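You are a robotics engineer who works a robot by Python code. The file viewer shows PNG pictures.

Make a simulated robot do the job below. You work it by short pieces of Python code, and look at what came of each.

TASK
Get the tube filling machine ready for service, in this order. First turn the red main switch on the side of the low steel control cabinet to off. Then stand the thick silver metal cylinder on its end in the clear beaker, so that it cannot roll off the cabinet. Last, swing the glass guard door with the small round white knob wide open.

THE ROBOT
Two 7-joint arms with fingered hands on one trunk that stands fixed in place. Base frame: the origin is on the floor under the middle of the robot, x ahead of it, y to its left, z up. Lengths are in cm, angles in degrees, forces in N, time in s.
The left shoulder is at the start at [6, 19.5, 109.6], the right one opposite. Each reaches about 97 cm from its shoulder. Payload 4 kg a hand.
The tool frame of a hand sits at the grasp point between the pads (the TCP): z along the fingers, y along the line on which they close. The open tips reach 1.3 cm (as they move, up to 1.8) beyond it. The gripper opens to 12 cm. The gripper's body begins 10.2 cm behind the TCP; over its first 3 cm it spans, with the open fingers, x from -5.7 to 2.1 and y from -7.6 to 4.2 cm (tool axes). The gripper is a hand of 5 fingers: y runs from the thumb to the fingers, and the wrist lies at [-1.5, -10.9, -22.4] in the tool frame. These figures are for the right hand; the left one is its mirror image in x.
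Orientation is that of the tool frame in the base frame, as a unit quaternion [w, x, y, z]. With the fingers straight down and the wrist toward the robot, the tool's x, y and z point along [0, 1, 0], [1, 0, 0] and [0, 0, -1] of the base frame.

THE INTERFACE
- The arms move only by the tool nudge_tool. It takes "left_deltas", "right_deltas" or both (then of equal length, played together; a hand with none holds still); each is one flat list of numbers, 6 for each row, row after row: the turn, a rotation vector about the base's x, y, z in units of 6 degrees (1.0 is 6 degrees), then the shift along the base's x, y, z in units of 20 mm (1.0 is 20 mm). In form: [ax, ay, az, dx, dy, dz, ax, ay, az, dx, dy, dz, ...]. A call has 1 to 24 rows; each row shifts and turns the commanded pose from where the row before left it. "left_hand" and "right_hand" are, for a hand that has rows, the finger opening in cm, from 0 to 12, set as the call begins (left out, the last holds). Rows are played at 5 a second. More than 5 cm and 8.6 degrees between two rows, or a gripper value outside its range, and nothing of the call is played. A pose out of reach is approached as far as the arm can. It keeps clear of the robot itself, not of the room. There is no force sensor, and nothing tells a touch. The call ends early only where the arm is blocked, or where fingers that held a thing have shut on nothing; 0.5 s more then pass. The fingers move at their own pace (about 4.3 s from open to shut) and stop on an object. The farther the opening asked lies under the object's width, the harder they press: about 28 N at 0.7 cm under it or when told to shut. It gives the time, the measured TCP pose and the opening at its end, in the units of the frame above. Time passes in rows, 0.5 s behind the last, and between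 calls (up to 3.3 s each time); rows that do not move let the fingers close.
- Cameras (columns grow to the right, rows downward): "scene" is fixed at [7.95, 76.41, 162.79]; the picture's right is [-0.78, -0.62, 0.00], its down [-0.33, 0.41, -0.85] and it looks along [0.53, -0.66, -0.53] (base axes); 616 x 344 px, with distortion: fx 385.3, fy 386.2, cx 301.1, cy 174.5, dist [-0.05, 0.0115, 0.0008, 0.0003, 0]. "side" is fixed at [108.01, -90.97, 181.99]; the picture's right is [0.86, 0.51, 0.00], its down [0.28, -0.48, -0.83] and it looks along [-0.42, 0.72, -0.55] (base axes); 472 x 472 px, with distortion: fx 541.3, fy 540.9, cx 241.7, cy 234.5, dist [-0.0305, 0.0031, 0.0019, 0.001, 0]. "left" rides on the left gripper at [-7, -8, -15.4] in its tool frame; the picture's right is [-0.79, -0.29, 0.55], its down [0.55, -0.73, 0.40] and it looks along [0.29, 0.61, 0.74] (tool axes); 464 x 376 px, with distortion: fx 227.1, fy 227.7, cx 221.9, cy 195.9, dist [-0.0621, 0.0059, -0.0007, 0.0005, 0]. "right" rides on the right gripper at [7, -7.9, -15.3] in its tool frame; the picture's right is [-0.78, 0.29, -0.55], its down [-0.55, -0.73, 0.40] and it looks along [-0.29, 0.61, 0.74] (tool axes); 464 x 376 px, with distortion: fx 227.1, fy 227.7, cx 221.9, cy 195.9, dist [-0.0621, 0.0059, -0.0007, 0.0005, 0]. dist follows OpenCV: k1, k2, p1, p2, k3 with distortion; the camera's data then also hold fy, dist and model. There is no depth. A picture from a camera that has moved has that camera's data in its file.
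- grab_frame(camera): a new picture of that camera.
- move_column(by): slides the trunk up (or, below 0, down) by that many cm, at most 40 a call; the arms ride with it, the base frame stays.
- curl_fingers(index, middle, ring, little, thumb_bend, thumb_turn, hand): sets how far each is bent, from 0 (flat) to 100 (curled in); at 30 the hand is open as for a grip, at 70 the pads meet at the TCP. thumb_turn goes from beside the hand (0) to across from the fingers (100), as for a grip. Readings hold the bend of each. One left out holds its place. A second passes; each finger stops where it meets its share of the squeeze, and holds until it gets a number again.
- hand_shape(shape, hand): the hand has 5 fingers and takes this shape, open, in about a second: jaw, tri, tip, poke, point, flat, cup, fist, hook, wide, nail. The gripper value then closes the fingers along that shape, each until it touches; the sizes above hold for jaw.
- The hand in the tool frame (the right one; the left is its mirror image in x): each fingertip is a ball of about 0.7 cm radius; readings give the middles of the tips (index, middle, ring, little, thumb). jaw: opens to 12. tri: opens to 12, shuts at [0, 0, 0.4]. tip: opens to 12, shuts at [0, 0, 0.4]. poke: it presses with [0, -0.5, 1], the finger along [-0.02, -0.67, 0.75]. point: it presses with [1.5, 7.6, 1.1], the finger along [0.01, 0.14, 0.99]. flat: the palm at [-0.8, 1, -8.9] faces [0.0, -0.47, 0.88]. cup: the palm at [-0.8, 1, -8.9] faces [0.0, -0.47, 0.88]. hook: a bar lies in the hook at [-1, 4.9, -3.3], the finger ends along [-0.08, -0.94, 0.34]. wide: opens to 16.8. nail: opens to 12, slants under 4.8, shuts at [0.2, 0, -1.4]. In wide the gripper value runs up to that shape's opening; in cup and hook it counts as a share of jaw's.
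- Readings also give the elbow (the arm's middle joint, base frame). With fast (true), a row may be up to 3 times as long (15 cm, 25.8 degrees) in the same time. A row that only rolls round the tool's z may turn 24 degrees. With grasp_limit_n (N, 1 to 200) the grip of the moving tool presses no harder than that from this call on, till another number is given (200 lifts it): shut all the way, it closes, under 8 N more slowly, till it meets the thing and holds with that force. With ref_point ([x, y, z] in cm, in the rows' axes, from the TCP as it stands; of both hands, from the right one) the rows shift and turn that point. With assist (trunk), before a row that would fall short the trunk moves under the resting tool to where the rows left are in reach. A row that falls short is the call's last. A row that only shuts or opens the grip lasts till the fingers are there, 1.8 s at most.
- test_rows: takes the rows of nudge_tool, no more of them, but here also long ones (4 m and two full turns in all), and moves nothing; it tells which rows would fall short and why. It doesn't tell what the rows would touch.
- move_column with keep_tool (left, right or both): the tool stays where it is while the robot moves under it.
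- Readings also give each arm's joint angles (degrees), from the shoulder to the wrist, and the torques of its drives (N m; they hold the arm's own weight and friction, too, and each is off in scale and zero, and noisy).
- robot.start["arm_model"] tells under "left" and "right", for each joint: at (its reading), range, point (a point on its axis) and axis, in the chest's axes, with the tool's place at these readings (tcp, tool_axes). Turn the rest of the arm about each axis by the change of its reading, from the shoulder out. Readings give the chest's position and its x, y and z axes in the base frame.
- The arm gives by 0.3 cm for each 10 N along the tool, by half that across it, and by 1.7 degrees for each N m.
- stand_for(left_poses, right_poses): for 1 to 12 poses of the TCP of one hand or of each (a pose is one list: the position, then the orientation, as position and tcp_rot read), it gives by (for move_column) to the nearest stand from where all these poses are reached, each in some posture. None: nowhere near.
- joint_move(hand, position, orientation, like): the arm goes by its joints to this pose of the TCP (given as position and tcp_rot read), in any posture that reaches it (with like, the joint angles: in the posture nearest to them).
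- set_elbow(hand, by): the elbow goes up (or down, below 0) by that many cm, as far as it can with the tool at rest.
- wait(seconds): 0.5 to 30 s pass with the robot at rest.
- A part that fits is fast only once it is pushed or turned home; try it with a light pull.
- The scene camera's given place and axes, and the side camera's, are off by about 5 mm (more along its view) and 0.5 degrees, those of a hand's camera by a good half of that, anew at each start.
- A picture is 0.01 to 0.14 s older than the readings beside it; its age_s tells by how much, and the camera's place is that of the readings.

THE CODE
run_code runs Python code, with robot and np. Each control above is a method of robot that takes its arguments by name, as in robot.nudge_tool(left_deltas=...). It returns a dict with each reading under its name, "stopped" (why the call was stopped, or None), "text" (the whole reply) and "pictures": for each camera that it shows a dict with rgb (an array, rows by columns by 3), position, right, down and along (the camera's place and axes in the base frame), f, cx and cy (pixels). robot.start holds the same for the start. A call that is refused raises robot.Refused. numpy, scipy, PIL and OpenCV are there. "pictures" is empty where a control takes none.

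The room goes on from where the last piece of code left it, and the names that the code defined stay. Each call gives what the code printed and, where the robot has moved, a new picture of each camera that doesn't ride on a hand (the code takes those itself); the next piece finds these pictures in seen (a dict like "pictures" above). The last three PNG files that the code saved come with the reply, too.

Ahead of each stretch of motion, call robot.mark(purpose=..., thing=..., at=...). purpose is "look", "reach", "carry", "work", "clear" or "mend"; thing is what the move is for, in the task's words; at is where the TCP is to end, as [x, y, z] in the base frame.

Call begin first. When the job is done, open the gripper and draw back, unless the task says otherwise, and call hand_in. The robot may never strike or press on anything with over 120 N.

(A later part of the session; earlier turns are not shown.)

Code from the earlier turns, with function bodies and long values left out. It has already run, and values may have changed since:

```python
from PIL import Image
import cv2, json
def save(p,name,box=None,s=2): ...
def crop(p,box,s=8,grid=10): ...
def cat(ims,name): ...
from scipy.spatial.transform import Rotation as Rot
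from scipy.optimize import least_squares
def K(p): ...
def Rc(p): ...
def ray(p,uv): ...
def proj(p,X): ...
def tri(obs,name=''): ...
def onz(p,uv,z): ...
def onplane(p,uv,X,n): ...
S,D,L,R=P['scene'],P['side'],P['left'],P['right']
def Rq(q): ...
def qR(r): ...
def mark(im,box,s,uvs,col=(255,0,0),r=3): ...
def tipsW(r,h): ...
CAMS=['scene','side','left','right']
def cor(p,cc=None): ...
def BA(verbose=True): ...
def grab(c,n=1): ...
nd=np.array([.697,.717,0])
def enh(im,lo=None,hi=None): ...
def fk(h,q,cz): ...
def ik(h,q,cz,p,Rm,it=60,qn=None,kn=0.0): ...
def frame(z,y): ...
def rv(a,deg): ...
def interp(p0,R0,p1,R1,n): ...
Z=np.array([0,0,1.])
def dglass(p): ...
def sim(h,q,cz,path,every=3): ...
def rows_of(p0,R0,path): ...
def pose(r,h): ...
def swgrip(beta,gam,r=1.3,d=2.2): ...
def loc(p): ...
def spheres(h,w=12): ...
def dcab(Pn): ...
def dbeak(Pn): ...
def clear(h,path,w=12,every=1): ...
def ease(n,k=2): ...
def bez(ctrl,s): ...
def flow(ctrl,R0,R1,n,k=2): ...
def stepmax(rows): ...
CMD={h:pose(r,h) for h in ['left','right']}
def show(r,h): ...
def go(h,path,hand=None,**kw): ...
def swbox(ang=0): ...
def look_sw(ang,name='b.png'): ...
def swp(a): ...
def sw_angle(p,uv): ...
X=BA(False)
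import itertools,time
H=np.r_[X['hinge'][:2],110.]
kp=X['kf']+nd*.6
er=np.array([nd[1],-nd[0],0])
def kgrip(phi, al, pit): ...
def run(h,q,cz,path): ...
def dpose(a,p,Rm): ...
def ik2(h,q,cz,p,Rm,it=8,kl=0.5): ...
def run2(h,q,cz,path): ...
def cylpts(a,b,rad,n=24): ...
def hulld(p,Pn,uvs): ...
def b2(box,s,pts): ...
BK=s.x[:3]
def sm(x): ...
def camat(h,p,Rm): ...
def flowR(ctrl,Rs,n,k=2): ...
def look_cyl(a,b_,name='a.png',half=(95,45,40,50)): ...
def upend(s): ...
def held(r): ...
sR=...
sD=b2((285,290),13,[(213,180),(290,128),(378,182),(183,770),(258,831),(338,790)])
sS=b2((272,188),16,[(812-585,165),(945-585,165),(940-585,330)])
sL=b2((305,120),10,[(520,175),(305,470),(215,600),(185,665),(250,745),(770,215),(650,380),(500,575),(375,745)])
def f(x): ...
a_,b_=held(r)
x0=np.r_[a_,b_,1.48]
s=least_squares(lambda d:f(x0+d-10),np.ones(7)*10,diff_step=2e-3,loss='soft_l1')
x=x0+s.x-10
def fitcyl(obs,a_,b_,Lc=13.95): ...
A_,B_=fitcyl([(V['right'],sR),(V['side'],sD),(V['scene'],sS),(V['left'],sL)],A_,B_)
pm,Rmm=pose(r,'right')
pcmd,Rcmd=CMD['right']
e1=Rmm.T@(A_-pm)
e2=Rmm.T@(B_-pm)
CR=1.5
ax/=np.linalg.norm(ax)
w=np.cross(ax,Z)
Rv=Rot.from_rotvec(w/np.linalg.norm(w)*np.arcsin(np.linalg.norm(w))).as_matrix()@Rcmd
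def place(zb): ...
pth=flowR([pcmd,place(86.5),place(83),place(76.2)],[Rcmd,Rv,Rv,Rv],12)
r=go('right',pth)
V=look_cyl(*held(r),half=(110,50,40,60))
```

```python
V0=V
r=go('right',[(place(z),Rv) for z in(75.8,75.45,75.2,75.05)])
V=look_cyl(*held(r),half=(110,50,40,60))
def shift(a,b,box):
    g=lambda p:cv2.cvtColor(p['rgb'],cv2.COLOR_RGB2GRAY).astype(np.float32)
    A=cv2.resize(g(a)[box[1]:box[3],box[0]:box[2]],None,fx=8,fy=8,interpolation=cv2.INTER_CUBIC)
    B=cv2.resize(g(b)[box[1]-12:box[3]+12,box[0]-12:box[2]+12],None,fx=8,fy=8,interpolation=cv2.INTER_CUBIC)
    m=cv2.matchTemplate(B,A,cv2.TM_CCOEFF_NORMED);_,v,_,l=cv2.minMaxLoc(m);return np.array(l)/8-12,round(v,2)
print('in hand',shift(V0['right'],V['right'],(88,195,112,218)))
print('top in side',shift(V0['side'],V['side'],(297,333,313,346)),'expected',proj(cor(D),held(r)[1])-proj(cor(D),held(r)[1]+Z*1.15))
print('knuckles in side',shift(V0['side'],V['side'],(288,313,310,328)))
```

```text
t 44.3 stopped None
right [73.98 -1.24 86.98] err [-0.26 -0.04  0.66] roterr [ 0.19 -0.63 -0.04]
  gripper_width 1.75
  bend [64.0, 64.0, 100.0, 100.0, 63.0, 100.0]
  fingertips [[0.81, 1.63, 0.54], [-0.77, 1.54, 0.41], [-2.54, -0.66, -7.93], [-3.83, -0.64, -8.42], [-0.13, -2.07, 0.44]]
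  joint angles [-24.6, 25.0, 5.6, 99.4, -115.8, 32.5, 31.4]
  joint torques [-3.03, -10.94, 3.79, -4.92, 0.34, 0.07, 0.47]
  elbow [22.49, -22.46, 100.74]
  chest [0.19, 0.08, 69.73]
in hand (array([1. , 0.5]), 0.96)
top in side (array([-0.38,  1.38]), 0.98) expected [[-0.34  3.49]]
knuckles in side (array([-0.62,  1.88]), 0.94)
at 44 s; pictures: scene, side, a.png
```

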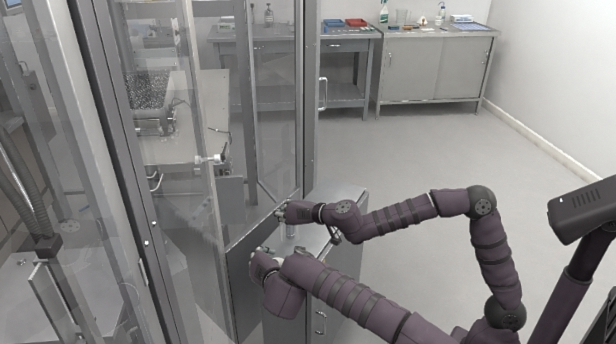

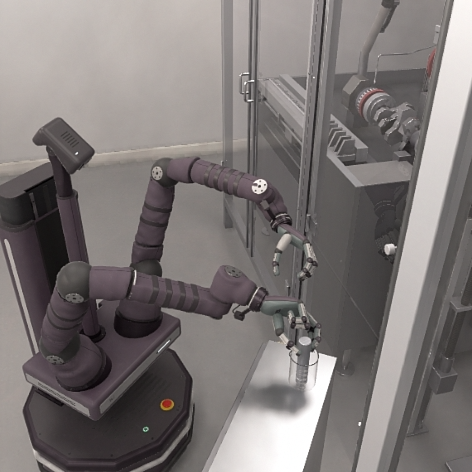

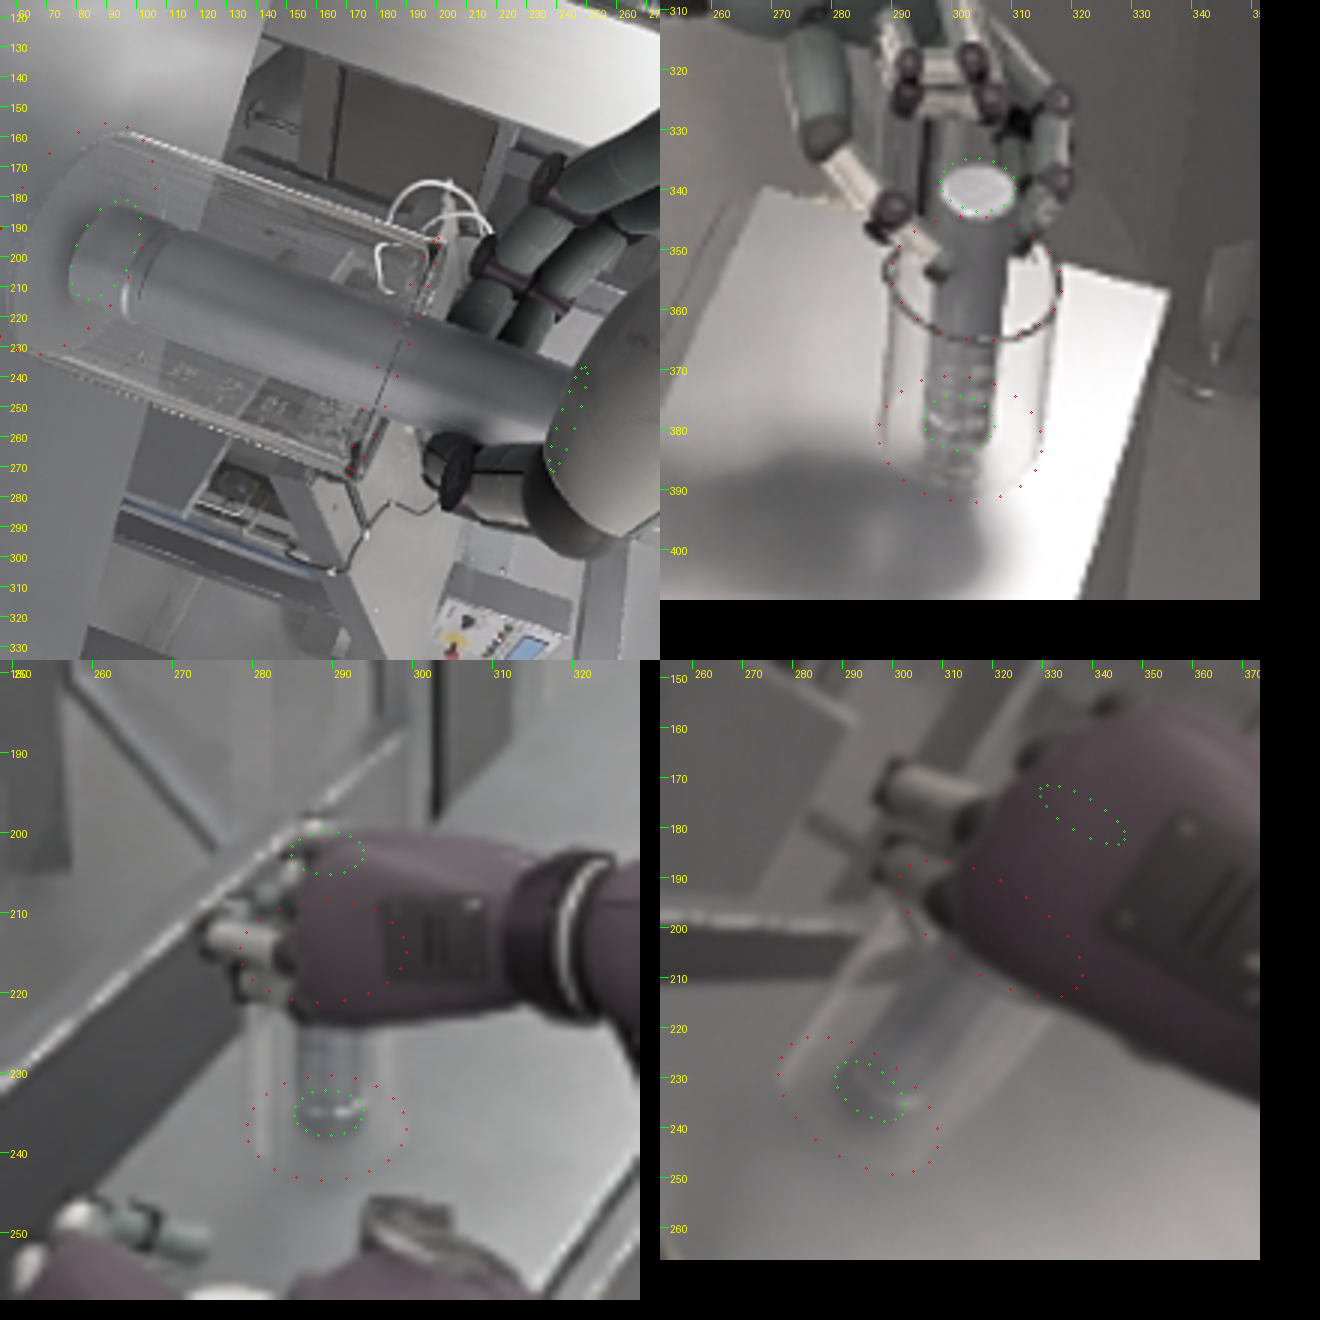

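```python
pr=place(75.65);ppark=np.array([60,-24,99.])
ret=flow([pr,pr+Z*7-Rv[:,2]*2,pr+Z*11-Rv[:,2]*7,ppark],Rv,Rv,14,3)
sp=spheres('right',5.5)
for p,Rm in ret[:8]:
    W=sp[:,:3]@Rm.T+p;d=np.hypot(np.maximum(np.linalg.norm(W[:,:2]-BK[:2],axis=1)-1.5,0),np.maximum(W[:,2]-89.6,0))-sp[:,3];print(p,d.min().round(1))
o=run2('right',r['right_joint angles'],69.7,ret);print(len(o),o[-1][0],o[-1][2][3],stepmax(rows_of(pr,Rv,ret)))
robot.mark(purpose='clear',thing='thick silver metal cylinder',at=ppark.tolist())
r=go('right',[(pr,Rv)]*5,5.5)
a_=np.r_[BK[:2],75.5];V=look_cyl(a_,a_+Z*13.9,half=(110,50,40,60))
```

```text
[74.13 -1.13 87.45] 1.1
[73.89 -0.99 88.48] 1.1
[73.47 -0.79 89.98] 1.2
[72.79 -0.65 91.87] 1.9
[71.97 -0.77 93.6 ] 3.1
[70.99 -1.3  95.14] 4.4
[69.84 -2.37 96.49] 5.7
[68.51 -4.12 97.59] 6.9
14 [-22.01 -12.1    0.63 114.   -70.58  22.89 -19.09] [  2.52 -32.84 102.37] (np.float64(0.0), np.float64(5.0))
t 45.8 stopped None
right [73.98 -1.24 86.96] err [-0.26 -0.04  0.04] roterr [-0.04 -0.19 -0.15]
  gripper_width 5.66
  bend [51.0, 52.0, 95.0, 96.0, 51.0, 100.0]
  fingertips [[0.84, 3.47, 0.55], [-0.77, 3.48, 0.42], [-2.36, -1.01, -6.6], [-3.75, -1.07, -7.33], [-0.01, -3.45, 0.36]]
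  joint angles [-24.8, 25.0, 5.6, 99.2, -114.4, 32.4, 30.1]
  joint torques [-4.57, -15.74, 4.86, -9.05, -0.64, 0.46, 0.24]
  elbow [22.2, -22.38, 100.87]
  chest [0.21, 0.08, 69.71]
at 46 s; pictures: scene, side, a.png
```

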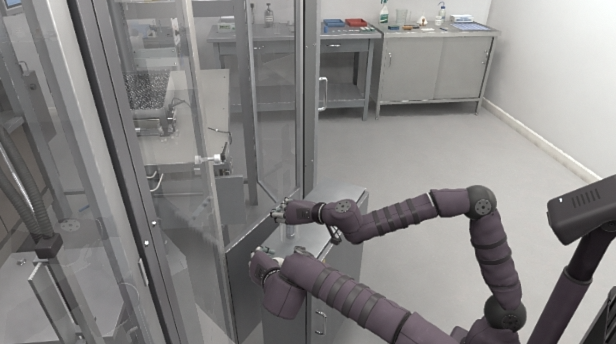

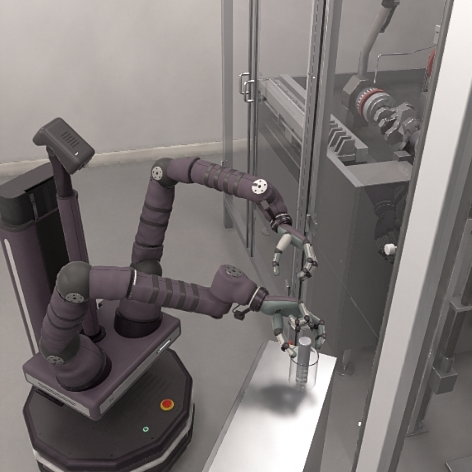

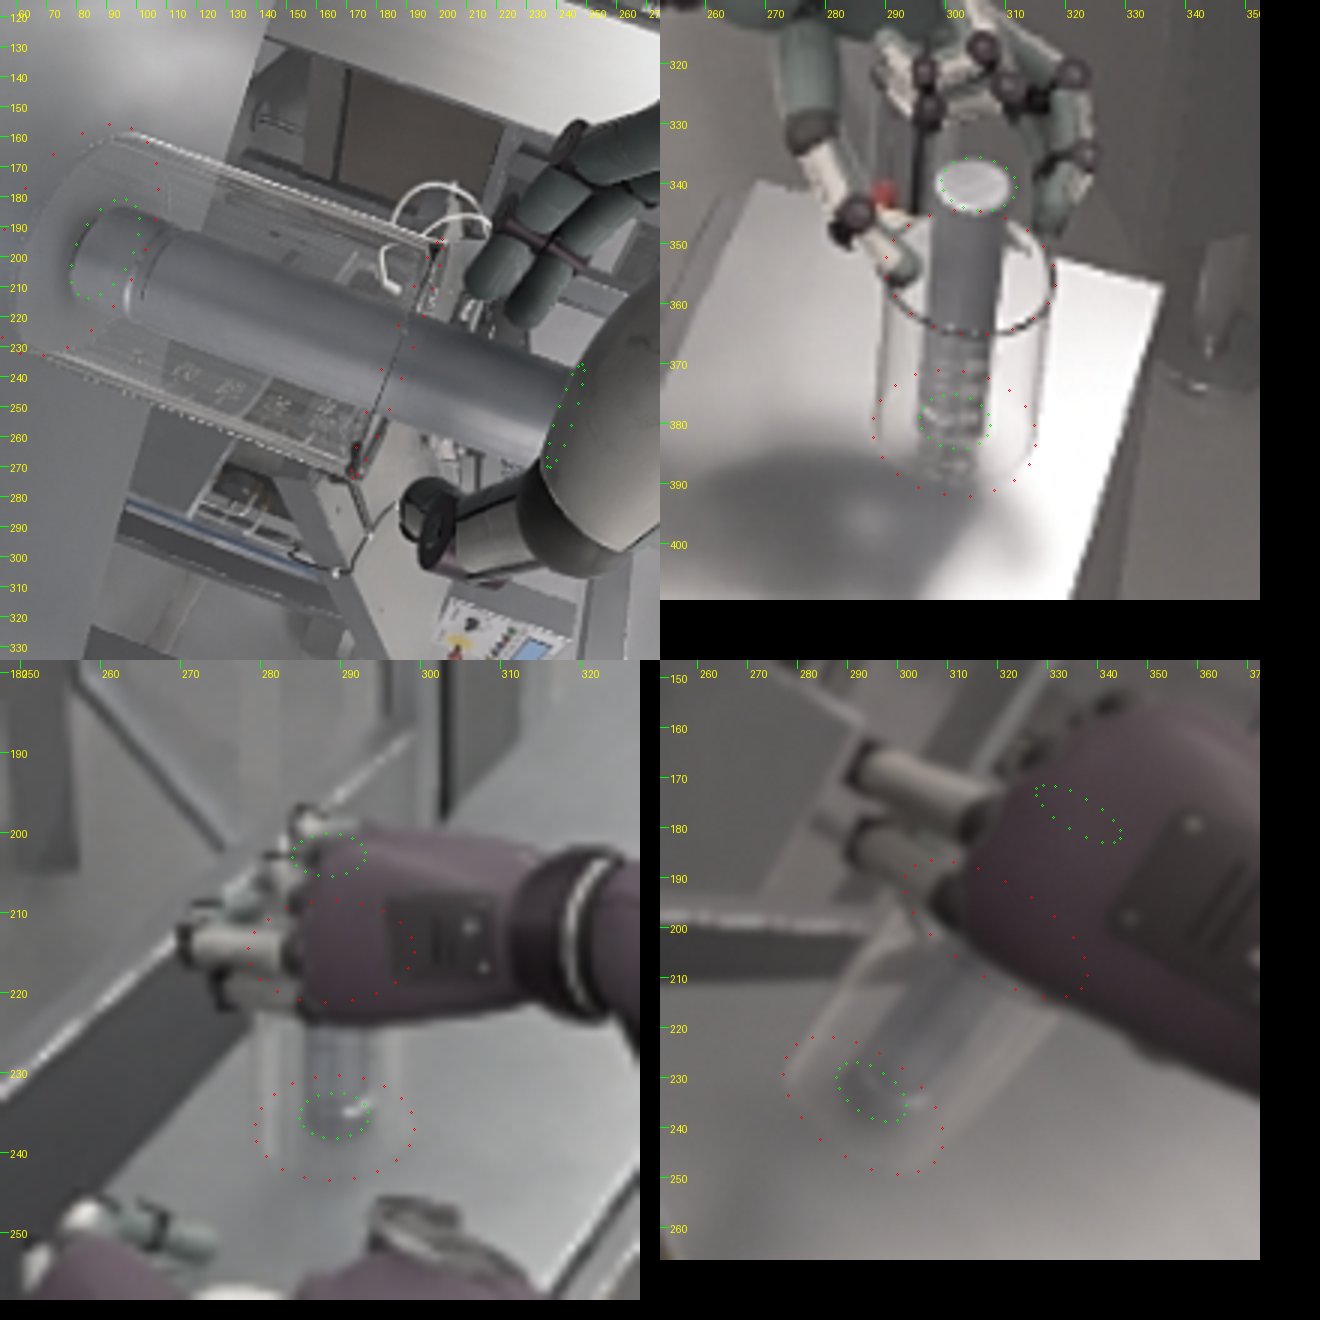

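```python
ret=flow([pr,pr+Z*7-Rv[:,2]*2,pr+Z*11-Rv[:,2]*7,ppark],Rv,Rv,16,3)
r=go('right',ret,8)
V={c:grab(c,4) for c in CAMS}
save(V['right'],'a.png');save(V['left'],'b.png')
for cz in (69.55,65,62):
  for phi,al,pit in itertools.product([0,10],[-35,-28],[0,5]):
    Rk=kgrip(phi,al,pit)
    for q3 in (9,-25):
        qk,e,_,_=ik2('left',[-18+(q3-9)*.42,40,q3,55,21-(q3-9)*.4,-48,-60],cz,kp,Rk,it=40)
        o=run2('left',qk,cz,[dpose(a,kp,Rk) for a in range(0,91,5)])
        Q=np.array([x[0] for x in o])
        if len(o)>1:print(cz,(phi,al,pit),len(o),'sv %.2f'%min(x[3] for x in o),'step %.0f'%np.abs(np.diff(Q,axis=0)).max(),Q[0].round(0),Q[-1].round(0),o[len(o)//2][2][3].round(0),o[-1][2][3].round(0),Q[:,3].max().round(0))
```

```text
t 50.1 stopped None
right [ 59.97 -24.3   98.91] err [-0.03 -0.3  -0.09] roterr [-0.04 -0.19 -0.15]
  gripper_width 7.94
  bend [43.0, 44.0, 95.0, 96.0, 43.0, 100.0]
  fingertips [[0.79, 4.66, 0.49], [-0.9, 4.64, 0.48], [-2.36, -1.01, -6.6], [-3.7, -1.13, -7.26], [-0.05, -4.74, 0.36]]
  joint angles [-21.7, -12.6, 0.7, 114.2, -70.6, 22.7, -19.2]
  joint torques [-1.51, -4.7, 5.03, -9.06, -1.07, -0.53, 0.34]
  elbow [2.16, -33.11, 102.3]
  chest [0.17, 0.04, 69.71]
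69.55 (0, -35, 0) 19 sv 0.25 step 13 [-16.  36.   9.  58.  16. -45. -53.] [-95. -83.   8. 138. -41.  25.  37.] [ -2.  33. 101.] [ 8. 55. 65.] 146.0
69.55 (0, -35, 0) 19 sv 0.25 step 12 [-32.  39. -21.  56.  25. -42. -40.] [-76. -81.   5. 130.   6.  24.  -3.] [ 1. 38. 99.] [-2. 54. 67.] 140.0
69.55 (0, -35, 5) 19 sv 0.24 step 12 [-17.  35.  10.  55.  25. -39. -61.] [-91. -80.   8. 132. -26.  30.  24.] [ -3.  34. 101.] [ 6. 55. 67.] 142.0
69.55 (0, -35, 5) 19 sv 0.22 step 13 [-32.  38. -20.  54.  32. -36. -48.] [-72. -78.   3. 125.  13.  31. -10.] [ 1. 38. 99.] [-4. 53. 69.] 135.0
69.55 (0, -28, 0) 19 sv 0.26 step 13 [-19.  39.   9.  53.  22. -49. -63.] [-72. -82.   8. 132.  -2.  22.   4.] [ -1.  34. 101.] [-5. 53. 66.] 142.0
69.55 (0, -28, 0) 19 sv 0.25 step 13 [-33.  42. -21.  51.  34. -45. -52.] [-58. -80.   3. 126.  32.  29. -27.] [ 2. 38. 99.] [-12.  50.  69.] 137.0
69.55 (0, -28, 5) 19 sv 0.23 step 13 [-19.  38.   9.  51.  30. -44. -71.] [-67. -79.   7. 126.   8.  30.  -6.] [ -2.  34. 101.] [-7. 52. 69.] 137.0
69.55 (0, -28, 5) 19 sv 0.22 step 14 [-33.  41. -20.  49.  42. -39. -61.] [-51. -77.   0. 120.  39.  39. -32.] [ 2. 39. 99.] [-15.  48.  72.] 131.0
69.55 (10, -35, 0) 19 sv 0.16 step 18 [-17.  34.   8.  56.  22. -34. -64.] [-109.  -80.    9.  133.  -46.   38.   32.] [ -3.  34. 101.] [17. 53. 68.] 143.0
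69.55 (10, -35, 0) 19 sv 0.21 step 12 [-32.  37. -21.  55.  27. -31. -49.] [-84. -78.   5. 126.  -2.  31.  -5.] [ 0. 38. 99.] [ 2. 55. 68.] 136.0
69.55 (10, -35, 5) 19 sv 0.17 step 12 [-18.  34.   7.  51.  36. -28. -77.] [-97. -77.   8. 126. -25.  39.  15.] [ -3.  34. 100.] [10. 55. 69.] 137.0
69.55 (10, -35, 5) 19 sv 0.14 step 13 [-33.  36. -22.  50.  41. -24. -63.] [-76. -74.   3. 119.  11.  39. -16.] [ 0. 39. 99.] [-2. 54. 71.] 130.0
69.55 (10, -28, 0) 19 sv 0.23 step 12 [-19.  36.   7.  53.  28. -40. -74.] [-81. -79.   8. 128.  -8.  29.   0.] [ -2.  34. 101.] [-0. 54. 68.] 139.0
69.55 (10, -28, 0) 19 sv 0.21 step 13 [-34.  39. -22.  51.  36. -35. -62.] [-64. -77.   3. 122.  25.  35. -30.] [ 1. 39. 99.] [-9. 52. 70.] 133.0
69.55 (10, -28, 5) 19 sv 0.20 step 13 [-19.  36.   8.  48.  39. -35. -85.] [-71. -75.   6. 121.   9.  37. -15.] [ -3.  35. 100.] [-5. 53. 71.] 133.0
69.55 (10, -28, 5) 19 sv 0.16 step 14 [-33.  39. -21.  47.  50. -30. -75.] [-52. -73.  -1. 116.  38.  46. -40.] [ 1. 39. 99.] [-14.  48.  74.] 126.0
65 (0, -35, 0) 19 sv 0.23 step 14 [-18.  38.  10.  47.  21. -37. -60.] [-90. -75.   7. 129. -32.  23.  29.] [-2. 33. 97.] [ 5. 55. 65.] 137.0
65 (0, -35, 0) 19 sv 0.20 step 14 [-31.  40. -20.  45.  30. -34. -48.] [-74. -74.   4. 122.  10.  24.  -7.] [ 2. 38. 95.] [-3. 54. 67.] 131.0
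65 (0, -35, 5) 19 sv 0.18 step 14 [-18.  37.  11.  43.  32. -32. -72.] [-85. -72.   7. 123. -16.  29.  16.] [-2. 34. 96.] [ 3. 55. 67.] 132.0
65 (0, -35, 5) 19 sv 0.15 step 15 [-31.  40. -19.  41.  42. -27. -60.] [-68. -70.   3. 116.  20.  33. -16.] [ 1. 38. 95.] [-6. 52. 69.] 125.0
65 (0, -28, 0) 19 sv 0.22 step 15 [-20.  41.  10.  42.  27. -42. -71.] [-69. -74.   8. 123.   4.  23.  -2.] [-1. 34. 97.] [-6. 53. 67.] 133.0
65 (0, -28, 0) 19 sv 0.19 step 16 [-32.  44. -19.  40.  40. -37. -61.] [-54. -73.   2. 117.  38.  32. -31.] [ 2. 38. 95.] [-13.  49.  69.] 127.0
65 (0, -28, 5) 19 sv 0.18 step 16 [-20.  41.  11.  38.  37. -37. -81.] [-62. -71.   6. 117.  18.  32. -13.] [-2. 34. 96.] [-10.  51.  69.] 127.0
65 (0, -28, 5) 19 sv 0.15 step 16 [-31.  43. -18.  36.  52. -32. -74.] [-43. -69.  -1. 112.  48.  44. -38.] [ 2. 38. 95.] [-17.  45.  73.] 121.0
65 (10, -35, 0) 19 sv 0.15 step 14 [-18.  36.   8.  43.  32. -26. -76.] [-104.  -73.    7.  125.  -39.   35.   26.] [-2. 34. 96.] [13. 54. 67.] 134.0
65 (10, -35, 0) 19 sv 0.13 step 15 [-31.  39. -21.  42.  38. -22. -61.] [-82. -71.   4. 118.   2.  32.  -9.] [ 1. 38. 95.] [ 1. 54. 68.] 127.0
65 (10, -35, 5) 19 sv 0.10 step 15 [-19.  37.   7.  36.  55. -20. -98.] [-88. -69.   6. 116. -11.  38.   3.] [-2. 35. 96.] [ 5. 55. 70.] 126.0
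65 (10, -35, 5) 19 sv 0.07 step 21 [-30.  39. -22.  35.  67. -15. -89.] [-68. -66.   1. 109.  23.  43. -26.] [ 1. 38. 95.] [-5. 52. 72.] 119.0
65 (10, -28, 0) 19 sv 0.17 step 15 [-20.  39.   8.  40.  36. -32. -85.] [-76. -72.   7. 119.   0.  30.  -8.] [-2. 34. 96.] [-2. 54. 68.] 129.0
65 (10, -28, 0) 19 sv 0.14 step 16 [-32.  41. -21.  39.  47. -27. -75.] [-58. -69.   2. 113.  34.  38. -36.] [ 2. 38. 95.] [-11.  50.  71.] 123.0
65 (10, -28, 5) 19 sv 0.13 step 16 [ -20.   40.   10.   34.   52.  -28. -102.] [-61. -68.   4. 111.  23.  41. -26.] [-2. 35. 96.] [-9. 51. 72.] 121.0
65 (10, -28, 5) 19 sv 0.10 step 17 [-30.  41. -18.  32.  67. -23. -96.] [-41. -65.  -3. 106.  50.  54. -47.] [ 1. 38. 95.] [-17.  45.  75.] 116.0
62 (0, -35, 0) 19 sv 0.17 step 16 [-19.  40.  11.  37.  25. -31. -67.] [-87. -71.   6. 123. -26.  22.  24.] [-1. 33. 94.] [ 4. 55. 65.] 131.0
62 (0, -35, 0) 19 sv 0.14 step 17 [-30.  43. -18.  35.  37. -27. -56.] [-72. -69.   4. 116.  15.  26. -11.] [ 2. 37. 92.] [-4. 53. 67.] 124.0
62 (0, -35, 5) 19 sv 0.12 step 17 [-19.  40.  12.  31.  42. -25. -84.] [-81. -67.   6. 116.  -8.  30.   8.] [-2. 34. 94.] [ 1. 54. 68.] 125.0
62 (0, -35, 5) 19 sv 0.09 step 18 [-28.  42. -17.  29.  56. -21. -76.] [-63. -65.   2. 109.  28.  36. -21.] [ 1. 37. 92.] [-8. 51. 70.] 118.0
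62 (0, -28, 0) 19 sv 0.15 step 18 [-21.  44.  11.  31.  31. -35. -78.] [-66. -69.   7. 117.  11.  24.  -7.] [-1. 34. 94.] [-7. 52. 67.] 126.0
62 (0, -28, 0) 19 sv 0.12 step 19 [-29.  46. -17.  28.  48. -31. -72.] [-49. -68.   1. 111.  44.  35. -35.] [ 3. 38. 92.] [-15.  47.  70.] 120.0
62 (0, -28, 5) 19 sv 0.11 step 20 [-21.  45.  13.  25.  44. -31. -93.] [-56. -66.   5. 110.  27.  35. -20.] [-1. 34. 94.] [-11.  49.  70.] 119.0
62 (0, -28, 5) 19 sv 0.09 step 21 [-28.  46. -13.  23.  63. -27. -90.] [-36. -64.  -2. 105.  55.  50. -41.] [ 2. 38. 92.] [-18.  43.  74.] 114.0
62 (10, -35, 0) 19 sv 0.08 step 18 [-19.  39.   7.  31.  46. -19. -91.] [-99. -68.   6. 119. -32.  34.  19.] [-2. 34. 94.] [11. 54. 67.] 128.0
62 (10, -35, 0) 19 sv 0.06 step 22 [-29.  42. -22.  29.  58. -15. -80.] [-79. -66.   4. 111.   7.  34. -13.] [ 1. 37. 92.] [-0. 54. 69.] 120.0
62 (10, -35, 5) 19 sv 0.06 step 25 [ -16.   42.   14.   22.   77.  -16. -127.] [-80. -63.   5. 108.   3.  39.  -9.] [-1. 35. 93.] [ 1. 54. 70.] 118.0
62 (10, -35, 5) 19 sv 0.05 step 34 [ -21.   42.   -8.   22.   95.  -13. -127.] [-62. -61.   0. 102.  31.  46. -31.] [ 1. 37. 93.] [-8. 50. 72.] 112.0
62 (10, -28, 0) 19 sv 0.11 step 19 [-21.  42.  10.  28.  45. -26. -98.] [-71. -66.   6. 112.   9.  32. -15.] [-1. 34. 93.] [-4. 53. 69.] 122.0
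62 (10, -28, 0) 19 sv 0.08 step 20 [-28.  44. -17.  26.  62. -21. -92.] [-52. -64.   1. 106.  41.  42. -41.] [ 2. 38. 92.] [-13.  48.  71.] 116.0
62 (10, -28, 5) 19 sv 0.07 step 22 [ -19.   45.   16.   18.   65.  -24. -123.] [-52. -62.   2. 103.  36.  46. -35.] [-1. 34. 93.] [-12.  48.  73.] 113.0
62 (10, -28, 5) 19 sv 0.06 step 25 [ -24.   45.   -7.   17.   85.  -21. -122.] [-33. -60.  -4. 100.  58.  60. -50.] [ 2. 37. 92.] [-18.  41.  76.] 109.0
at 50 s; pictures: scene, side, a.png, b.png
```

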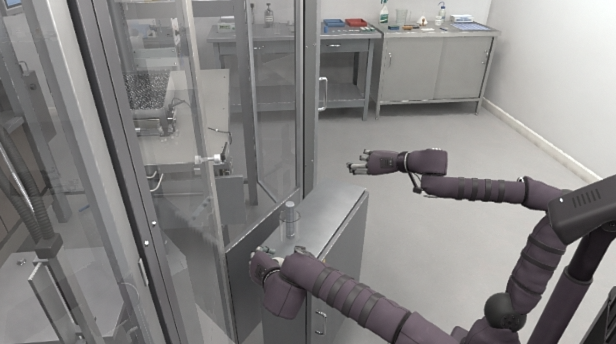

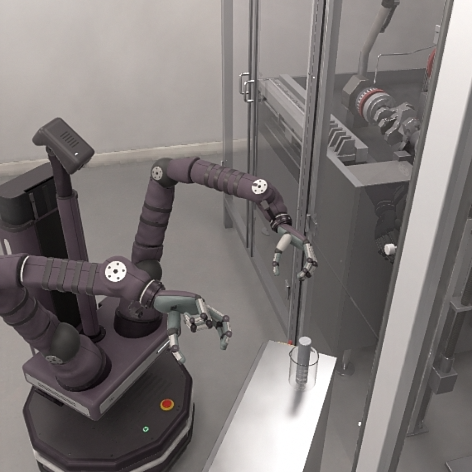

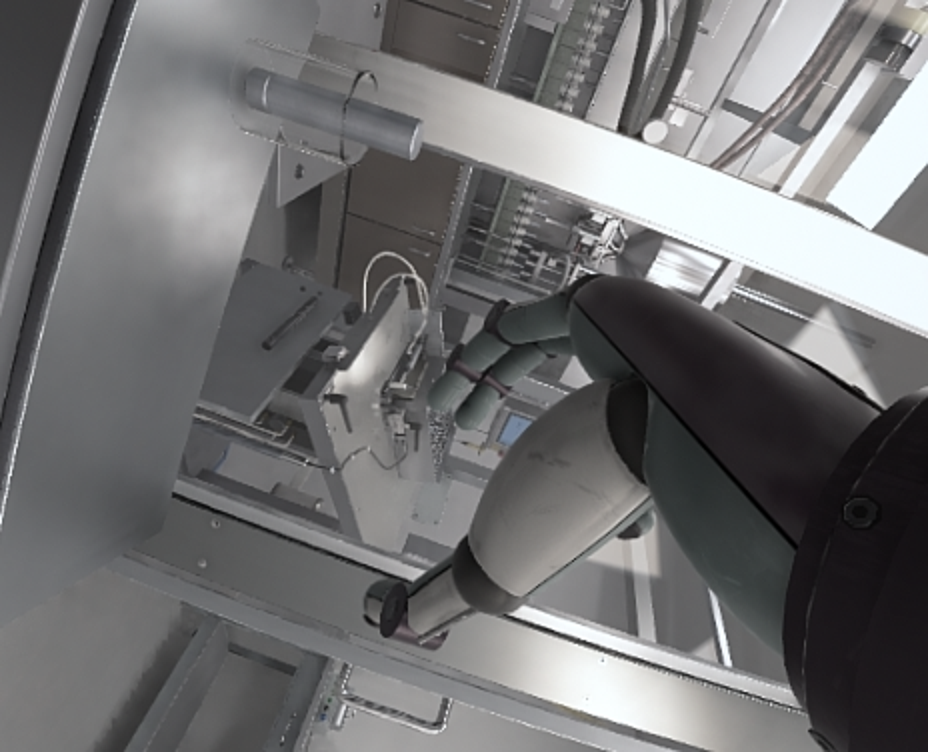

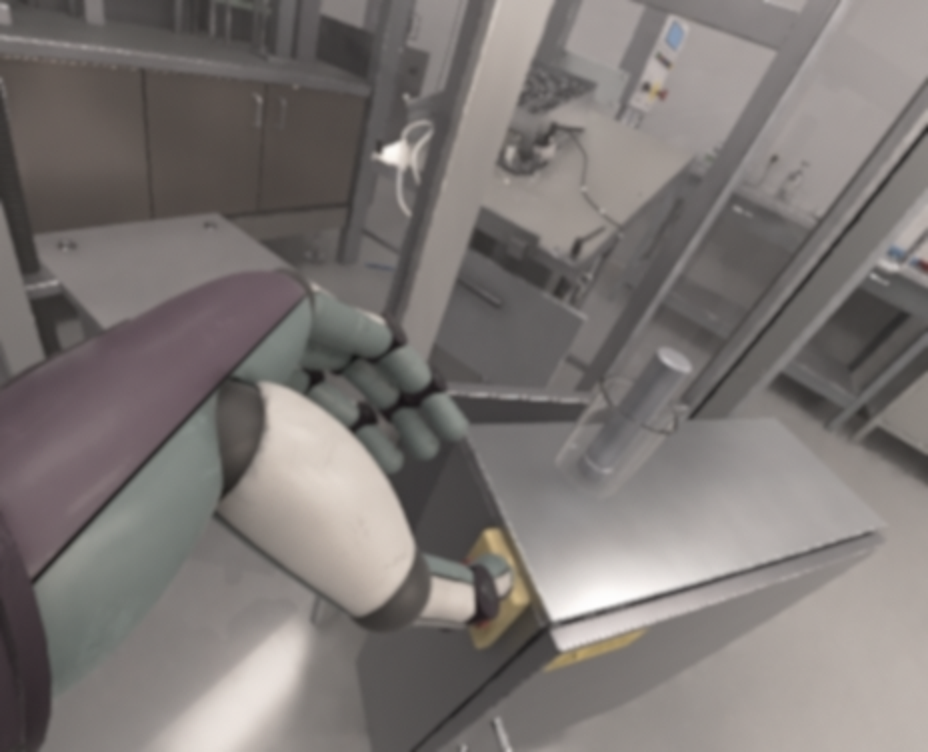

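```python
print(proj(cor(V['right']),X['kf']))
crop(V['right'],(305,45,350,90),14).save('a.png')
Rk=kgrip(3,-28,3)
kf=X['kf'].copy();kp=kf+nd*.65-er*.2
qk=ik2('left',[-28,40,-10,51,35,-42,-60],69.7,kp,Rk,it=40)[0]
ppk=kp-Rk[:,2]*8-nd*4
qp=ik2('left',qk,69.7,ppk,Rk,it=30)[0];qW=np.array(r['left_joint angles']);print(qk,qp,ppk)
jp=[fk('left',qW+(qp-qW)*s,69.7)[:2] for s in np.linspace(0,1,11)]
clear('left',jp,12)
def ddoor(Pn,a):
    e=rv(Z,-a)@er;n=rv(Z,-a)@nd;d=Pn-H
    u=d@e;return np.sqrt(np.maximum(u-57,0)**2+np.minimum(u,0)**2+(d@n)**2+np.maximum(79-Pn[:,2],0)**2)
o=run2('left',qk,69.7,[dpose(a,kp,Rk) for a in range(0,96,5)])
for i,x in enumerate(o):
    PP=x[2];ua=np.linspace(PP[1],PP[3],12);fa=np.linspace(PP[3],PP[5],12)
    print(i*5,x[0].round(0),PP[3].round(0),PP[5].round(0),'door-upper %.1f fore %.1f'%(ddoor(ua,i*5).min(),ddoor(fa,i*5).min()),dpose(i*5,kp,Rk)[0].round(0),(dpose(i*5,kp,Rk)[0]+dpose(i*5,kp,Rk)[1]@[-7,-8,-15.4]).round(0))
cat([crop(V['side'],(0,100,130,260),6),crop(V['scene'],(520,160,616,344),5)],'b.png')
```

```text
[[326.62  65.19]]
[-28.58  38.39 -10.81  51.52  35.13 -40.99 -63.05] [-40.34  23.75 -10.67  76.35  36.44 -54.74 -67.31] [ 75.32  11.02 110.53]
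0 [58.9 19.8 90.2] glass 8.4(11) cab 18.3(4) beaker 20.0(0)
1 [62.8 18.7 91.8] glass 6.3(11) cab 17.2(4) beaker 19.2(0)
2 [66.3 17.7 93.7] glass 4.9(11) cab 17.0(4) beaker 18.7(4)
3 [69.4 16.6 95.8] glass 4.1(11) cab 17.3(4) beaker 16.4(4)
4 [72.1 15.6 98. ] glass 3.9(11) cab 18.2(4) beaker 15.2(4)
5 [ 74.1  14.7 100.4] glass 4.3(11) cab 19.7(4) beaker 15.0(4)
6 [ 75.6  13.8 102.8] glass 5.2(11) cab 21.4(4) beaker 15.6(4)
7 [ 76.5  13.  105.1] glass 6.6(11) cab 21.6(18) beaker 16.9(4)
8 [ 76.7  12.3 107.2] glass 8.1(2) cab 20.6(18) beaker 18.3(4)
9 [ 76.3  11.6 109.1] glass 9.7(2) cab 19.9(18) beaker 18.5(17)
10 [ 75.3  11.  110.5] glass 11.6(2) cab 19.6(18) beaker 17.9(17)
0 [-29.  38. -11.  52.  35. -41. -63.] [28. 18. 97.] [ 63.  11. 101.] door-upper 41.9 fore 22.1 [ 86.  16. 110.] [ 73.   5. 103.]
5 [-32.  31. -11.  64.  30. -44. -57.] [ 24.  19. 100.] [ 59.  10. 101.] door-upper 42.7 fore 22.1 [ 82.  13. 110.] [ 68.   3. 103.]
10 [-35.  25. -10.  75.  27. -46. -54.] [ 21.  21. 102.] [ 55.   9. 101.] door-upper 43.3 fore 22.1 [ 78.  11. 110.] [ 63.   2. 103.]
15 [-38.  18.  -8.  85.  24. -47. -51.] [ 18.  22. 103.] [ 51.   9. 101.] door-upper 43.8 fore 22.1 [ 74.   8. 110.] [ 59.   1. 103.]
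20 [-40.  12.  -7.  93.  22. -47. -49.] [ 15.  25. 104.] [ 47.   9. 101.] door-upper 44.4 fore 22.1 [ 70.   6. 110.] [ 54.   0. 103.]
25 [-42.   6.  -5. 101.  20. -47. -47.] [ 12.  27. 104.] [ 43.   9. 101.] door-upper 45.2 fore 22.1 [ 66.   5. 110.] [ 49.  -0. 103.]
30 [-43.  -0.  -4. 108.  19. -46. -45.] [  9.  29. 104.] [ 39.  10. 101.] door-upper 46.0 fore 22.1 [ 61.   3. 110.] [ 44.   0. 103.]
35 [-45.  -7.  -2. 114.  18. -44. -43.] [  6.  32. 103.] [ 35.  11. 101.] door-upper 47.1 fore 22.1 [ 57.   3. 110.] [ 39.   1. 103.]
40 [-46. -13.  -1. 120.  18. -41. -41.] [  3.  35. 102.] [ 31.  13. 101.] door-upper 47.1 fore 22.1 [ 52.   2. 110.] [ 35.   2. 103.]
45 [-48. -20.   1. 125.  17. -37. -40.] [  0.  37. 100.] [ 28.  14. 101.] door-upper 44.7 fore 22.1 [ 47.   2. 110.] [ 30.   3. 103.]
50 [-49. -28.   2. 129.  17. -32. -38.] [-3. 40. 97.] [ 24.  16. 101.] door-upper 41.5 fore 22.1 [ 43.   2. 110.] [ 26.   5. 103.]
55 [-51. -35.   3. 132.  18. -26. -36.] [-5. 43. 94.] [ 21.  19. 101.] door-upper 38.1 fore 22.1 [ 38.   3. 110.] [ 21.   8. 103.]
60 [-53. -43.   4. 134.  18. -19. -34.] [-7. 45. 90.] [ 18.  21. 101.] door-upper 34.4 fore 22.1 [ 34.   4. 110.] [ 17.  10. 103.]
65 [-54. -51.   5. 135.  19. -11. -33.] [-9. 47. 86.] [ 15.  24. 101.] door-upper 30.5 fore 22.1 [ 29.   6. 110.] [ 13.  13. 103.]
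70 [-56. -58.   5. 135.  20.  -2. -31.] [-10.  48.  82.] [ 12.  27. 101.] door-upper 26.4 fore 22.1 [ 25.   8. 110.] [ 10.  16. 103.]
75 [-57. -65.   5. 133.  21.   6. -29.] [-11.  50.  78.] [ 10.  31. 101.] door-upper 22.2 fore 22.1 [ 21.  10. 110.] [  7.  20. 103.]
80 [-59. -70.   5. 131.  21.  15. -27.] [-11.  50.  75.] [  8.  34. 101.] door-upper 18.1 fore 22.1 [ 17.  13. 110.] [  4.  24. 103.]
85 [-60. -75.   4. 128.  22.  24. -24.] [-11.  51.  72.] [  6.  38. 101.] door-upper 14.2 fore 22.1 [ 14.  16. 110.] [  1.  28. 103.]
90 [-62. -78.   4. 124.  23.  33. -22.] [-10.  51.  70.] [  5.  42. 101.] door-upper 11.0 fore 22.1 [ 10.  19. 110.] [ -1.  32. 103.]
95 [-64. -81.   3. 119.  23.  40. -19.] [-9. 51. 68.] [  4.  46. 101.] door-upper 9.3 fore 22.1 [  7.  23. 110.] [ -3.  37. 103.]
at 50 s; pictures: a.png, b.png
```

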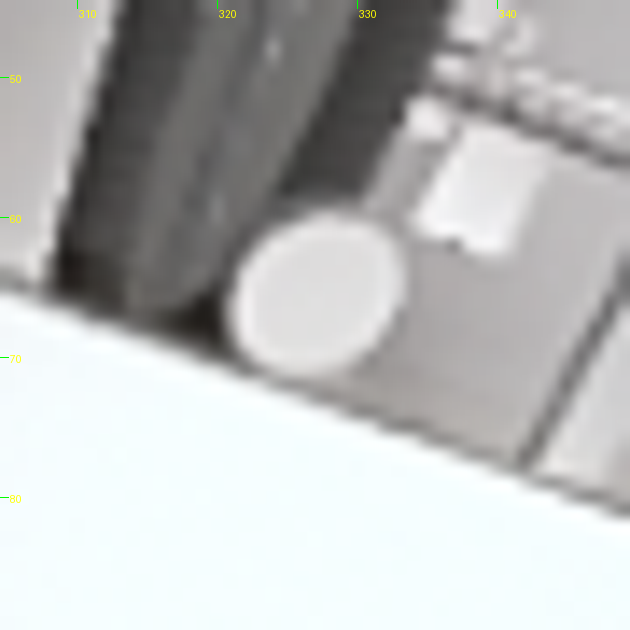

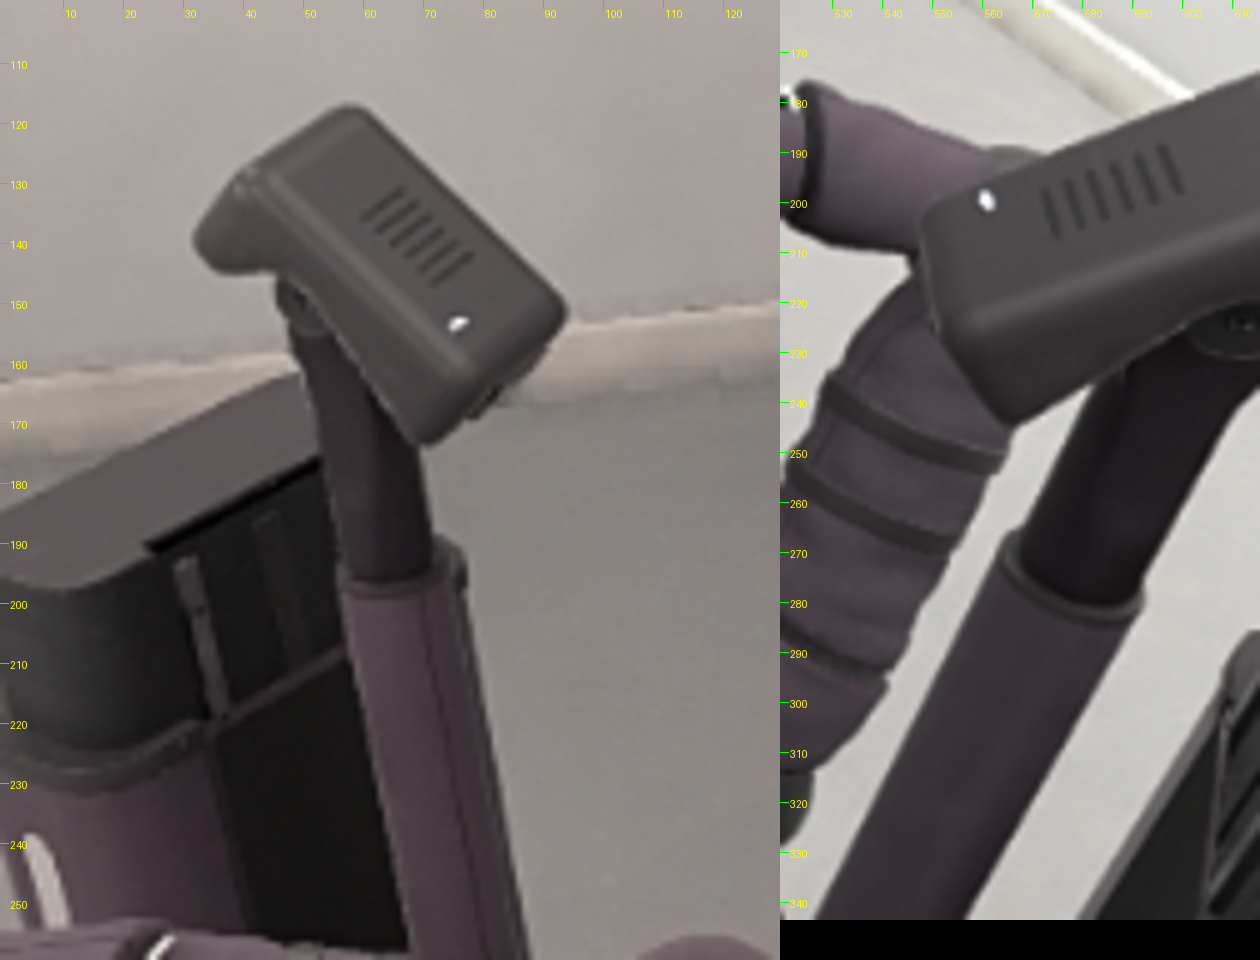

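```python
robot.mark(purpose='reach',thing='small round white knob of the glass guard door',at=kp.round(1).tolist())
r=robot.hand_shape(shape='tri',hand='left')
r=robot.joint_move(hand='left',position=ppk.tolist(),orientation=[float(v) for v in qR(Rot.from_matrix(Rk))],like=qp.tolist())
CMD['left']=(ppk,Rk);show(r,'left')
def knobpts(a): 
    Pn=cylpts(kf,kf+nd*1.8,1.35,12);return (Pn-H)@rv(Z,-a).T+H
def look_knob(a,name='a.png'):
    ims=[];out={}
    for c,hf in zip(['left','side','scene','right'],(60,30,25,30)):
        p=grab(c,3);out[c]=p;uv=proj(cor(p),knobpts(a));u=np.clip(uv.mean(0),-100,800).astype(int);s=int(560/(2*hf))+1
        bx=(u[0]-hf,u[1]-hf,u[0]+hf,u[1]+hf);im=crop(p,bx,s);mark(im,bx,s,uv,(0,255,0),1);ims.append(im)
    w=max(i.width for i in ims);o=Image.new('RGB',(2*w,2*w))
    for i,im in enumerate(ims):o.paste(im,(i%2*w,i//2*w))
    o.save(name);return out
V=look_knob(0);save(V['left'],'b.png')
```

```text
t 54.6 stopped None
left [ 75.28  11.04 110.47] err [-0.04  0.02 -0.06] roterr [ 0.12  0.07 -0.03]
  gripper_width 11.21
  bend [30.0, 30.0, 95.0, 96.0, 34.0, 100.0]
  fingertips [[-0.82, 6.68, 0.54], [0.84, 6.75, 0.49], [2.38, -1.13, -6.5], [3.68, -1.07, -7.27], [-0.08, -6.73, 0.05]]
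  joint angles [-41.3, 23.6, -11.7, 76.3, 36.8, -54.6, -67.5]
  joint torques [-5.63, -15.47, 2.4, -9.26, -1.42, -0.57, -0.03]
  elbow [19.78, 19.51, 102.26]
  chest [0.09, -0.12, 69.55]
at 56 s; pictures: scene, side, a.png, b.png
```

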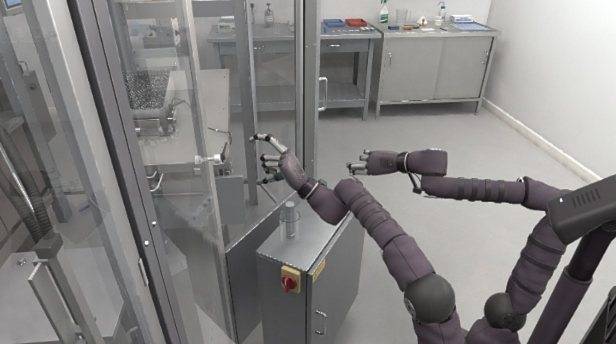

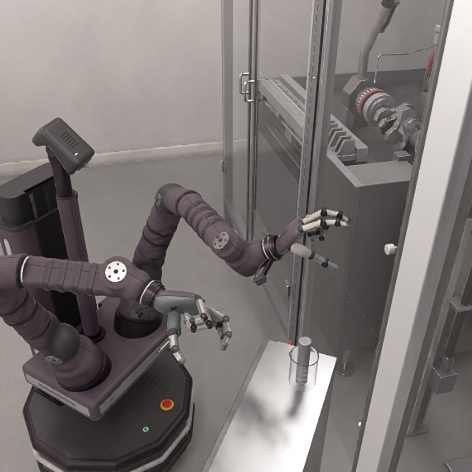

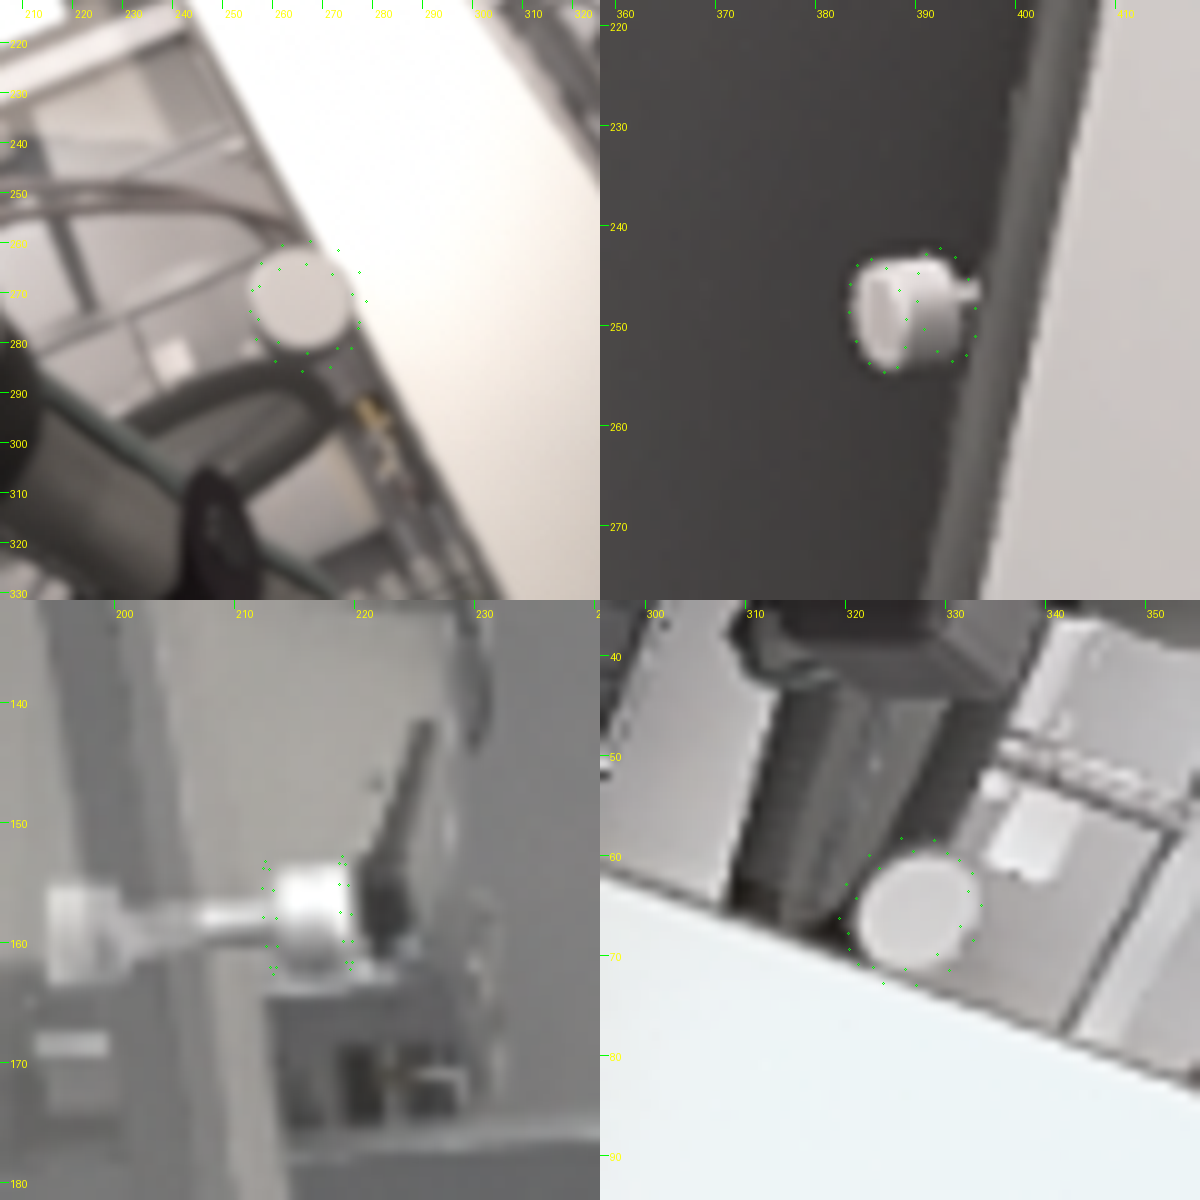

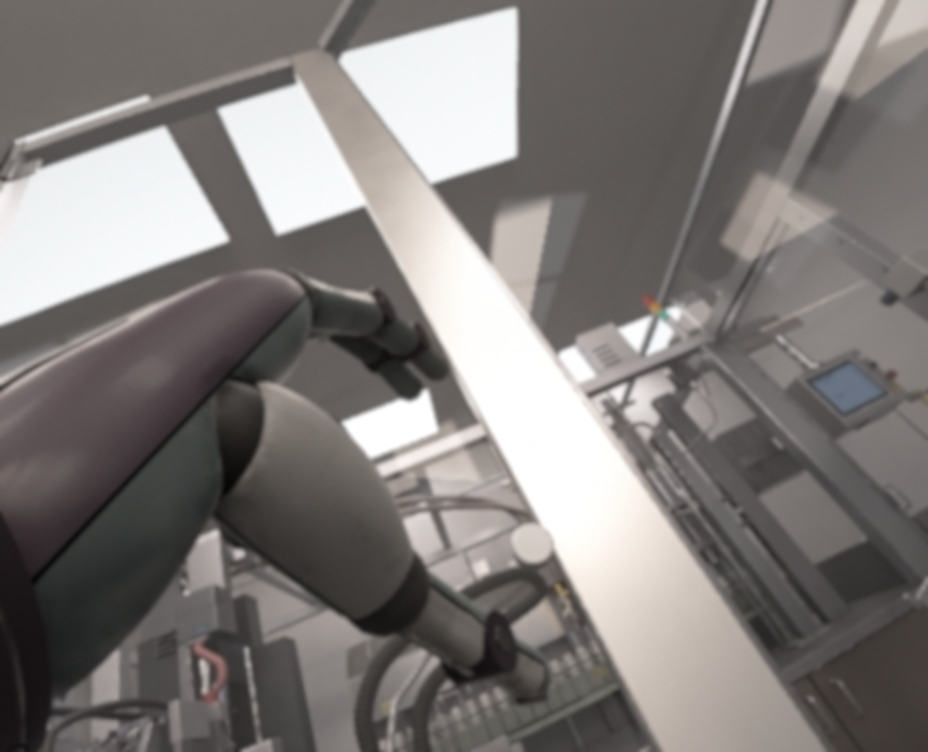

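```python
kf=X['kf']+Z*.08;kp=kf+nd*.6-er*.2;H[2]=kp[2]
r=go('left',flow([ppk,kp-Rk[:,2]*2-nd*2,kp],Rk,Rk,12),4.5)
r=go('left',[CMD['left']],0)
def kloc(Pn,a=0):
    Pn=(Pn-H)@rv(Z,a).T+H;d=Pn-kf;return np.stack([d@nd,d@er,d[:,2]],1)
print(kloc(tipsW(r,'left')))
V=look_knob(0)
```

```text
t 60.5 stopped None
left [ 85.71  16.37 109.98] err [ 0.05  0.05 -0.02] roterr [0.11 0.18 0.08]
  gripper_width 4.44
  bend [55.0, 55.0, 95.0, 96.0, 56.0, 100.0]
  fingertips [[-0.81, 2.82, 0.57], [0.84, 2.89, 0.5], [2.37, -1.08, -6.55], [3.68, -1.07, -7.27], [-0.12, -2.96, 0.4]]
  joint angles [-29.4, 38.2, -12.1, 51.4, 35.9, -40.6, -63.2]
  joint torques [-7.33, -19.89, 1.6, -9.7, -1.24, -0.58, -0.03]
  elbow [28.12, 17.45, 97.71]
  chest [0.11, -0.12, 69.55]
t 62.5 stopped None
left [ 85.74  16.36 110.01] err [0.08 0.04 0.01] roterr [0.07 0.   0.03]
  gripper_width 1.51
  bend [66.0, 64.0, 100.0, 100.0, 64.0, 100.0]
  fingertips [[-0.86, 1.27, 0.52], [0.86, 1.67, 0.54], [2.43, -0.79, -7.44], [3.67, -0.96, -8.1], [-0.13, -1.68, 0.39]]
  joint angles [-29.4, 38.3, -12.1, 51.3, 35.8, -40.7, -63.1]
  joint torques [-7.28, -19.93, 1.23, -9.02, -0.97, -0.7, -0.13]
  elbow [28.12, 17.45, 97.71]
  chest [0.11, -0.13, 69.55]
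[[ 0.8   0.93  1.2 ]
 [ 1.64 -0.55  1.68]
 [-4.77 -5.84 -0.09]
 [-4.78 -7.25 -0.15]
 [ 0.9  -0.01 -1.7 ]]
at 63 s; pictures: scene, side, a.png
```

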